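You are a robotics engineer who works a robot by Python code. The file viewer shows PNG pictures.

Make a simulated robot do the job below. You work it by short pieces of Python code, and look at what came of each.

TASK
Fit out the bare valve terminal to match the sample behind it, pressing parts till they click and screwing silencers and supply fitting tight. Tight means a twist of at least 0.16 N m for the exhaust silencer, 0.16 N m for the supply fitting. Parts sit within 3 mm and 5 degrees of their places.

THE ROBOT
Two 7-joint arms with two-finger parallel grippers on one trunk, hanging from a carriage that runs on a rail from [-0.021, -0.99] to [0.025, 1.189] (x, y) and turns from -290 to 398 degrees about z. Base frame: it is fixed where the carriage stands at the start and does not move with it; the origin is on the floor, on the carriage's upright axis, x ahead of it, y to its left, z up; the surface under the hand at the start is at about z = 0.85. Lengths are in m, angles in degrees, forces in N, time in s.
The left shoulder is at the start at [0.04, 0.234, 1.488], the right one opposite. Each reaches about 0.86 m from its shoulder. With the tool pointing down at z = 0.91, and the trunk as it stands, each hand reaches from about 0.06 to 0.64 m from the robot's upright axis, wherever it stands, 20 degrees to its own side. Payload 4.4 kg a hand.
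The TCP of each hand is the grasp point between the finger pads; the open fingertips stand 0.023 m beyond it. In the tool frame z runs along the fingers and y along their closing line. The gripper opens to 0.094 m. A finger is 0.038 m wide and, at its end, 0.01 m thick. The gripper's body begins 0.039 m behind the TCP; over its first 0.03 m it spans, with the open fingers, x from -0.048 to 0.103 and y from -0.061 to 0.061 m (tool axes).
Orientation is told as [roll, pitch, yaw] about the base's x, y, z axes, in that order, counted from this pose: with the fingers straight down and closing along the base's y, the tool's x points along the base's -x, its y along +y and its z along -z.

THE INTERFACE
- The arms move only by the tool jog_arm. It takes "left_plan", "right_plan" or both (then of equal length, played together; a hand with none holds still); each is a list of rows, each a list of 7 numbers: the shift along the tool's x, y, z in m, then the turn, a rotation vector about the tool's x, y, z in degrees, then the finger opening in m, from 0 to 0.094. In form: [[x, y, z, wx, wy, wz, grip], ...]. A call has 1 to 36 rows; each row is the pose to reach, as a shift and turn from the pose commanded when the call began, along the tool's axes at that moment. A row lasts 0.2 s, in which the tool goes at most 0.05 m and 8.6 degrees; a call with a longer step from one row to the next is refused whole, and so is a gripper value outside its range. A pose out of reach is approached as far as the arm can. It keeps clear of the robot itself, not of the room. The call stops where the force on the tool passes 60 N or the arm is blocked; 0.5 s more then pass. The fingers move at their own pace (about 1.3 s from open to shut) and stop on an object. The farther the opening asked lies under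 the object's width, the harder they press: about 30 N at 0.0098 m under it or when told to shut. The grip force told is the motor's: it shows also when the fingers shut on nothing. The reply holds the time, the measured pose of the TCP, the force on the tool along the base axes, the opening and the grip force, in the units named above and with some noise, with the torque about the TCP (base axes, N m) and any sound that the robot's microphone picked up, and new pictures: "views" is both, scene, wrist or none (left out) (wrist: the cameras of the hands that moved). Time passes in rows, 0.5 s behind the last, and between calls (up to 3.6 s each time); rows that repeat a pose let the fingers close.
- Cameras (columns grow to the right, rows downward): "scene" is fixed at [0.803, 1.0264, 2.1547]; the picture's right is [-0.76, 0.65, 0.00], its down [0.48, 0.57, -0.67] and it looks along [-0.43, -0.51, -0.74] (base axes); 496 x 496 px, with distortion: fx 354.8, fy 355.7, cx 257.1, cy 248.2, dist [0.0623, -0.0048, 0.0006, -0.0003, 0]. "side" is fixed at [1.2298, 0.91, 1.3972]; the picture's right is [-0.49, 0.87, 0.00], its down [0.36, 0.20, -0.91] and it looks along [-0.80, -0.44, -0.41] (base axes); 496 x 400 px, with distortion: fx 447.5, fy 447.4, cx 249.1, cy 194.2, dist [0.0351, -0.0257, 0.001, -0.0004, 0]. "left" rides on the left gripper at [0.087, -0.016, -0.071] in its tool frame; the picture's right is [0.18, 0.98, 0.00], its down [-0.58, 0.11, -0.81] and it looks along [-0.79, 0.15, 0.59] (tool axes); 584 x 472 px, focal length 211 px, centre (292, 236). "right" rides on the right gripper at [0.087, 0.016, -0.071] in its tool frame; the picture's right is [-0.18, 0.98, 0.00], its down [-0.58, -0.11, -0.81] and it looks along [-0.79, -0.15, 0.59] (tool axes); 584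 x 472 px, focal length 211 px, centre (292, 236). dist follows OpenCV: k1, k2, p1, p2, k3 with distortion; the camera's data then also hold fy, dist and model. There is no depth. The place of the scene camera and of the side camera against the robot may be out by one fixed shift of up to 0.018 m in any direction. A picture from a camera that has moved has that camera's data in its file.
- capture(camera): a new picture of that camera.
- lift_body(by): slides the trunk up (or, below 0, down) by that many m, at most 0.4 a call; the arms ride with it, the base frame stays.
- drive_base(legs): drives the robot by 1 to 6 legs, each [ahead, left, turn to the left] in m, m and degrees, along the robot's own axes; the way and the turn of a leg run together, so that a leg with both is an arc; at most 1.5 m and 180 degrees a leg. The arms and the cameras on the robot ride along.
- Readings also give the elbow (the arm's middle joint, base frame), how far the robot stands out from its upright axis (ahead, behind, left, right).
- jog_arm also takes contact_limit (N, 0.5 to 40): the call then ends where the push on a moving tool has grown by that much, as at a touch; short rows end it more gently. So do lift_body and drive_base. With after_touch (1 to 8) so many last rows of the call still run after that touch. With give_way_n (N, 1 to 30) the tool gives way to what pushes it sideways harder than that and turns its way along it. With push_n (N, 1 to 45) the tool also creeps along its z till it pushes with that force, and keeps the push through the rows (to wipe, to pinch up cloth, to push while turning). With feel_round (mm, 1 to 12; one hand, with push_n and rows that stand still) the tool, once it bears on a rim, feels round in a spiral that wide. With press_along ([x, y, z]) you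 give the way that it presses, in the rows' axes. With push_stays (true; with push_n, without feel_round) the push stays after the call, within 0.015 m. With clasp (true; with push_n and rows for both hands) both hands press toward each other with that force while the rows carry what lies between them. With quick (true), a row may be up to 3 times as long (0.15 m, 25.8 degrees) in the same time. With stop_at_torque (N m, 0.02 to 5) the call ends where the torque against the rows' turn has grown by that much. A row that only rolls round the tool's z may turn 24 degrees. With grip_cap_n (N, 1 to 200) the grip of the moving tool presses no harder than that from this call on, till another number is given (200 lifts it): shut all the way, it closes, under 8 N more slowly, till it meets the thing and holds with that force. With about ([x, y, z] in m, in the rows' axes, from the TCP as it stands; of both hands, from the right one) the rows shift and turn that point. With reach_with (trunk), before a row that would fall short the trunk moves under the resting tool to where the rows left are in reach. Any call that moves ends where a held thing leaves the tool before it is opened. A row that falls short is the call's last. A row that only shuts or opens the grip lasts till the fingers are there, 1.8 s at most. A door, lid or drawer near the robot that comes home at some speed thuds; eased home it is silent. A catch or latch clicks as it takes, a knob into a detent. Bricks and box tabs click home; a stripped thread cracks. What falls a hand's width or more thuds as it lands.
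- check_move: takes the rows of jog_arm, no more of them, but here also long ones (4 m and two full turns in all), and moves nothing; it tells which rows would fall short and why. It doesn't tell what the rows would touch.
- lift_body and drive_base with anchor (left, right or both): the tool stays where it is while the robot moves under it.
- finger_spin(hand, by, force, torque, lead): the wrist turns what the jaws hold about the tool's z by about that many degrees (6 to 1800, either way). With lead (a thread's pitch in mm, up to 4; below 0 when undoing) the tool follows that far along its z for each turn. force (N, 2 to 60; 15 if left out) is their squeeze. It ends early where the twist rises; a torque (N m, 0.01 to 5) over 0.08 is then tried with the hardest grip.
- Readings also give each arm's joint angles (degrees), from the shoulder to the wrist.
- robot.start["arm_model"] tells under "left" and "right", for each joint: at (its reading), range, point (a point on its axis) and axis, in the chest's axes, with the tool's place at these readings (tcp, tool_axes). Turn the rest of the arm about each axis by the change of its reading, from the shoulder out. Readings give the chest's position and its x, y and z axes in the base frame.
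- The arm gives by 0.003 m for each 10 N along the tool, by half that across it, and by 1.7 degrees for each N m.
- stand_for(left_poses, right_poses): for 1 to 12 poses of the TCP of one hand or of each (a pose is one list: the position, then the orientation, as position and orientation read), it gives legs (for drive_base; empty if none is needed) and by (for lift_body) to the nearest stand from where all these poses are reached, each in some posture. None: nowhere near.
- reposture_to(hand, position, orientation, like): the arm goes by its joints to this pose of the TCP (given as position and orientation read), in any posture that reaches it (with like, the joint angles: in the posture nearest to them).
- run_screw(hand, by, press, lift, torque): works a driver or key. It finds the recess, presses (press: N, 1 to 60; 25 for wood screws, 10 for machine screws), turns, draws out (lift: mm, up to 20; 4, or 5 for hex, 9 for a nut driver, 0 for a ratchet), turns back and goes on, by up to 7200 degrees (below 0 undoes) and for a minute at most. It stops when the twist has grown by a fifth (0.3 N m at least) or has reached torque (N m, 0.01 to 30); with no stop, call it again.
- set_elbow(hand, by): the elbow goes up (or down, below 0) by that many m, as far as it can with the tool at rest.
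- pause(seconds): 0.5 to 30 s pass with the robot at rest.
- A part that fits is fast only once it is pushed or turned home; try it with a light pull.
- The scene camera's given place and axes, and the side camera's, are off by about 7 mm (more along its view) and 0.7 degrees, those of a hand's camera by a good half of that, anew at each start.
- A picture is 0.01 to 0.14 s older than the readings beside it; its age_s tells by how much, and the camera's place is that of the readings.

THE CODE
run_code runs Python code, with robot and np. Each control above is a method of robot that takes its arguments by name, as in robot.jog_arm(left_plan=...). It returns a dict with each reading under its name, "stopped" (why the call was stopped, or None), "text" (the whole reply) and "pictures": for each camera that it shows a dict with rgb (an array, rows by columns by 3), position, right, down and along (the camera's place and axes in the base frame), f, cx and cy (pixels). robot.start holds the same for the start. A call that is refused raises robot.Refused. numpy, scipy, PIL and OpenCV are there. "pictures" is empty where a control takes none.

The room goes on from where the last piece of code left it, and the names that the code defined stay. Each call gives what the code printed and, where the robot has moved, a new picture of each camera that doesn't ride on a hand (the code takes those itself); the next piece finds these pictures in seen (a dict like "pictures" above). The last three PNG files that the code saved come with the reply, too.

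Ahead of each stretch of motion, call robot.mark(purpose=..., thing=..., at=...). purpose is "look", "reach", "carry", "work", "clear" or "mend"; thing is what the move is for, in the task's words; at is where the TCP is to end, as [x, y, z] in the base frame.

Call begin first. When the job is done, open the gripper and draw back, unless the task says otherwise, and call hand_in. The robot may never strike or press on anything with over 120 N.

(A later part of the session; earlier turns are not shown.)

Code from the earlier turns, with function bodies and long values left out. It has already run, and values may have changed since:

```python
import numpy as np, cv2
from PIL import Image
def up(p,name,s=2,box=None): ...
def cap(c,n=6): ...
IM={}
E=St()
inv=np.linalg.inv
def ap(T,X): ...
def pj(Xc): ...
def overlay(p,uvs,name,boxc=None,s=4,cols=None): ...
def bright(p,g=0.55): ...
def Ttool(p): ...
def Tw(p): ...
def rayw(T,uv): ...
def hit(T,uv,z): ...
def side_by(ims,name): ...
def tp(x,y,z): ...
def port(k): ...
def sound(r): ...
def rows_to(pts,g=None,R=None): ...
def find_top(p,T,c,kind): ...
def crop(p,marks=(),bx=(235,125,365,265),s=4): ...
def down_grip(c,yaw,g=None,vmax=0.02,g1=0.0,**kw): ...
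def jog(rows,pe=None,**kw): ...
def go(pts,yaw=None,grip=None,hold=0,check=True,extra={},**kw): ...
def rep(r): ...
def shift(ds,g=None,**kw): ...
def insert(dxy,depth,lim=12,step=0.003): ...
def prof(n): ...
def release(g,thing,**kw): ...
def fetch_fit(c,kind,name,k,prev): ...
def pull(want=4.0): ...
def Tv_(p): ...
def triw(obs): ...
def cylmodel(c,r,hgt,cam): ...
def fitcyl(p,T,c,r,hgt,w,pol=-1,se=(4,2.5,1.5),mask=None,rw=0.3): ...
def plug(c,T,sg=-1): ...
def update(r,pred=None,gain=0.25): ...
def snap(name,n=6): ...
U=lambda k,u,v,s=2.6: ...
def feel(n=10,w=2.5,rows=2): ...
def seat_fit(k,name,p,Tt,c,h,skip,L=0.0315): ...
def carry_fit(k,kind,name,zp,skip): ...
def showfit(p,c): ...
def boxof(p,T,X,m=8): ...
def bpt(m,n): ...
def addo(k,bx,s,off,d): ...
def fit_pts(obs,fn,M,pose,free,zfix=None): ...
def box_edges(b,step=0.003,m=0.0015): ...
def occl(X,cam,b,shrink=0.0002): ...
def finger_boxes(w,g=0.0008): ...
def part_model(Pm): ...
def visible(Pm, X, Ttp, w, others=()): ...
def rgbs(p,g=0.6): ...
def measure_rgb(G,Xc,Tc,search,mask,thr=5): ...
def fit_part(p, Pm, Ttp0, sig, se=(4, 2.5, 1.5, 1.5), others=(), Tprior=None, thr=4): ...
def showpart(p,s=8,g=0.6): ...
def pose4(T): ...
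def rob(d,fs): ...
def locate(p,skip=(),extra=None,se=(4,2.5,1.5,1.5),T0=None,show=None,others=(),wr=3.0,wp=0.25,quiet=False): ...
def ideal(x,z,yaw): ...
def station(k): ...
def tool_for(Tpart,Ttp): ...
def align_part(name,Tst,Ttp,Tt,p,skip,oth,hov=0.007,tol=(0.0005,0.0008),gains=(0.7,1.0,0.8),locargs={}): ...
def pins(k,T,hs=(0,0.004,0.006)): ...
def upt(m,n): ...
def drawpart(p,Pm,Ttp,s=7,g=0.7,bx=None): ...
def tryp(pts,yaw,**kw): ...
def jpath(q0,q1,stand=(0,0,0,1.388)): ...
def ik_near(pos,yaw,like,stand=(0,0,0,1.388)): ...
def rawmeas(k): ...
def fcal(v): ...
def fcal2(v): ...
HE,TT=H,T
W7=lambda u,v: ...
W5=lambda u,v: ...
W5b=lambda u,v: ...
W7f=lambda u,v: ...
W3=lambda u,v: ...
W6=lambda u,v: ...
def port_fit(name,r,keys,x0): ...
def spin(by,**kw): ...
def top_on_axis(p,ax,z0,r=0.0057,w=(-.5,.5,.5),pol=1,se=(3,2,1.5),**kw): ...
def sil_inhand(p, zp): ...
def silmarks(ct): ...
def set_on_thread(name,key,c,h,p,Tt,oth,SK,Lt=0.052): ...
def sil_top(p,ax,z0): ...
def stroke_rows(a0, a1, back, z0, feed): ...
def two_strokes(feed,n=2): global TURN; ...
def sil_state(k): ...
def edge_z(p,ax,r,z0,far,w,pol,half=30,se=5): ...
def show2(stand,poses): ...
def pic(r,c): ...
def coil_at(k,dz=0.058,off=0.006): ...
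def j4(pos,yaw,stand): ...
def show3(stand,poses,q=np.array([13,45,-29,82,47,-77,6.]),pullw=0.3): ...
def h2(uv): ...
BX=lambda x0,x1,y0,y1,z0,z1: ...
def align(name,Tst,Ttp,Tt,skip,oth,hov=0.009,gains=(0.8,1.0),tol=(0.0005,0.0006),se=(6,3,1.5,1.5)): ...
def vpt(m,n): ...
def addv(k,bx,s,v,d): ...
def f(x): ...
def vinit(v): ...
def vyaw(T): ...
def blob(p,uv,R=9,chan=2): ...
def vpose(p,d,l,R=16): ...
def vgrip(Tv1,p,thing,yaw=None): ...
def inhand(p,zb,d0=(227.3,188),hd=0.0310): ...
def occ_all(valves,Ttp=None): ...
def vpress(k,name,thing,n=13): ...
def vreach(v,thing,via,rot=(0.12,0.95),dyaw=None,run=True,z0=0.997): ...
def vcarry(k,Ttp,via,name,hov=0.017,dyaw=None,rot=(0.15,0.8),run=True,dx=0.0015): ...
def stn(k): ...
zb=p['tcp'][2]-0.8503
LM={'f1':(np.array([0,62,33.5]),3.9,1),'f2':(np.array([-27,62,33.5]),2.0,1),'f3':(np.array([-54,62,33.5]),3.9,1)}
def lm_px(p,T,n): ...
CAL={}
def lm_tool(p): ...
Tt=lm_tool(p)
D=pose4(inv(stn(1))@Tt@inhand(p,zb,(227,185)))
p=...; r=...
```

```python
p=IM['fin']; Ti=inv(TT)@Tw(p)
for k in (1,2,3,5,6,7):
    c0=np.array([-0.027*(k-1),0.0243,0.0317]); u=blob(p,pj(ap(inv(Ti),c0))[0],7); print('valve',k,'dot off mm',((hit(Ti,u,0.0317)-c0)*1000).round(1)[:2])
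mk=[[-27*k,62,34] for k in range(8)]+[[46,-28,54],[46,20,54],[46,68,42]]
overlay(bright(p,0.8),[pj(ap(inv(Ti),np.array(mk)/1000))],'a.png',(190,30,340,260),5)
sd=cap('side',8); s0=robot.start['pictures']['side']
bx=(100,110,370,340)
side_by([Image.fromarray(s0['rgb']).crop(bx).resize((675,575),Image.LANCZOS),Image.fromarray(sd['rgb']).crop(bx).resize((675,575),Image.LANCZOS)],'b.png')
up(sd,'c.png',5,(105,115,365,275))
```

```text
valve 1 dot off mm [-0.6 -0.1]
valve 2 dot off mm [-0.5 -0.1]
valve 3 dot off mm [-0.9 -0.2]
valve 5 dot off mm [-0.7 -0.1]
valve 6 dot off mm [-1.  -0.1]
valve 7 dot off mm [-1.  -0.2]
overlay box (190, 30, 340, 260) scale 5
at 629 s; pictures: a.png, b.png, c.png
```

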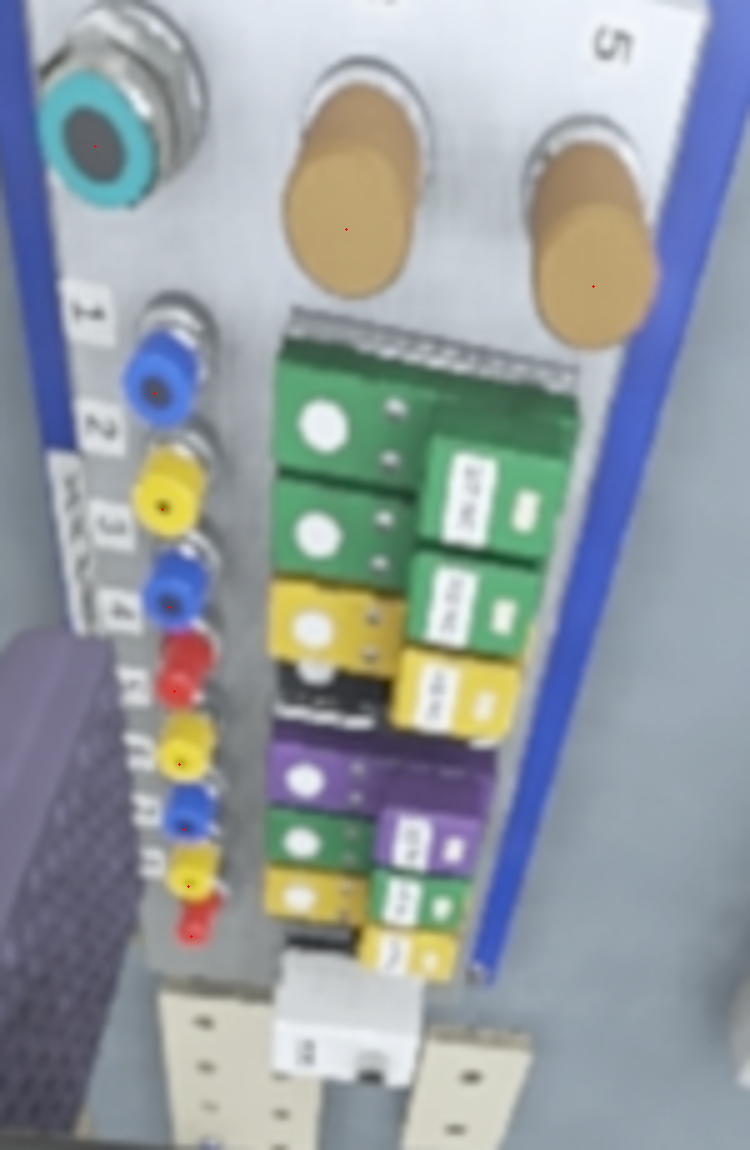

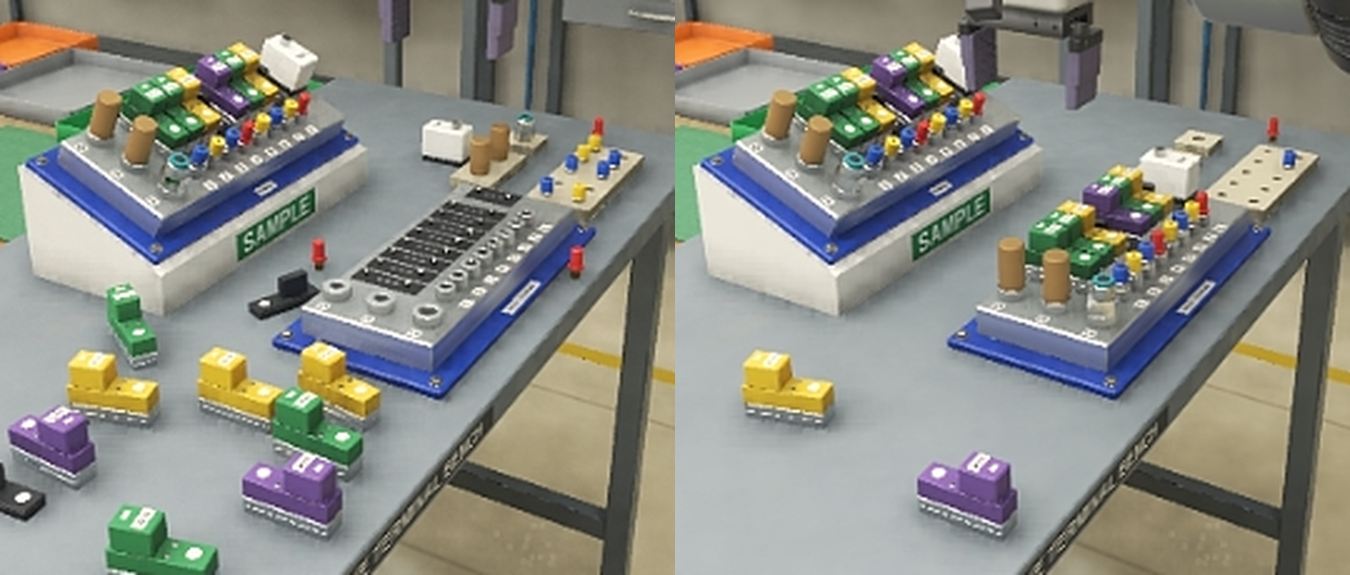

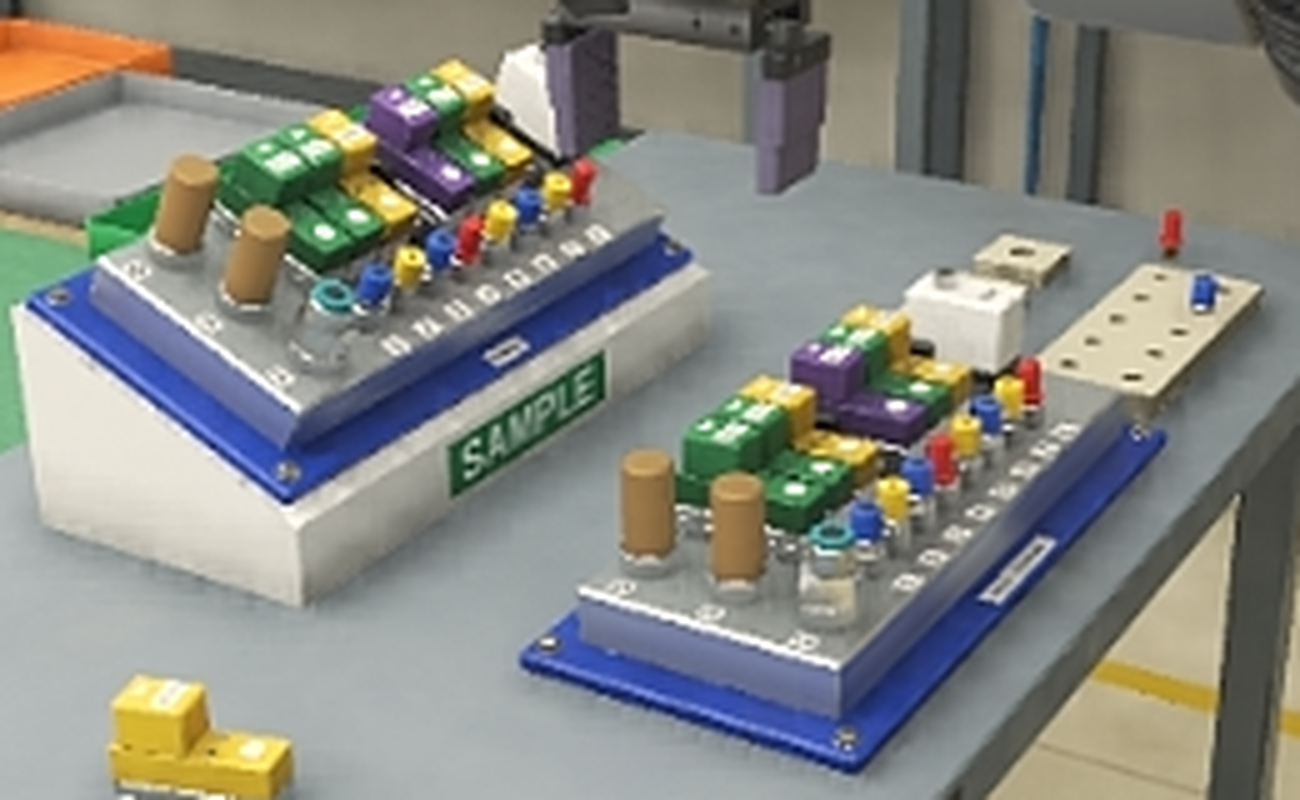

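Request:
hand_in()

```text
Handed in.
```

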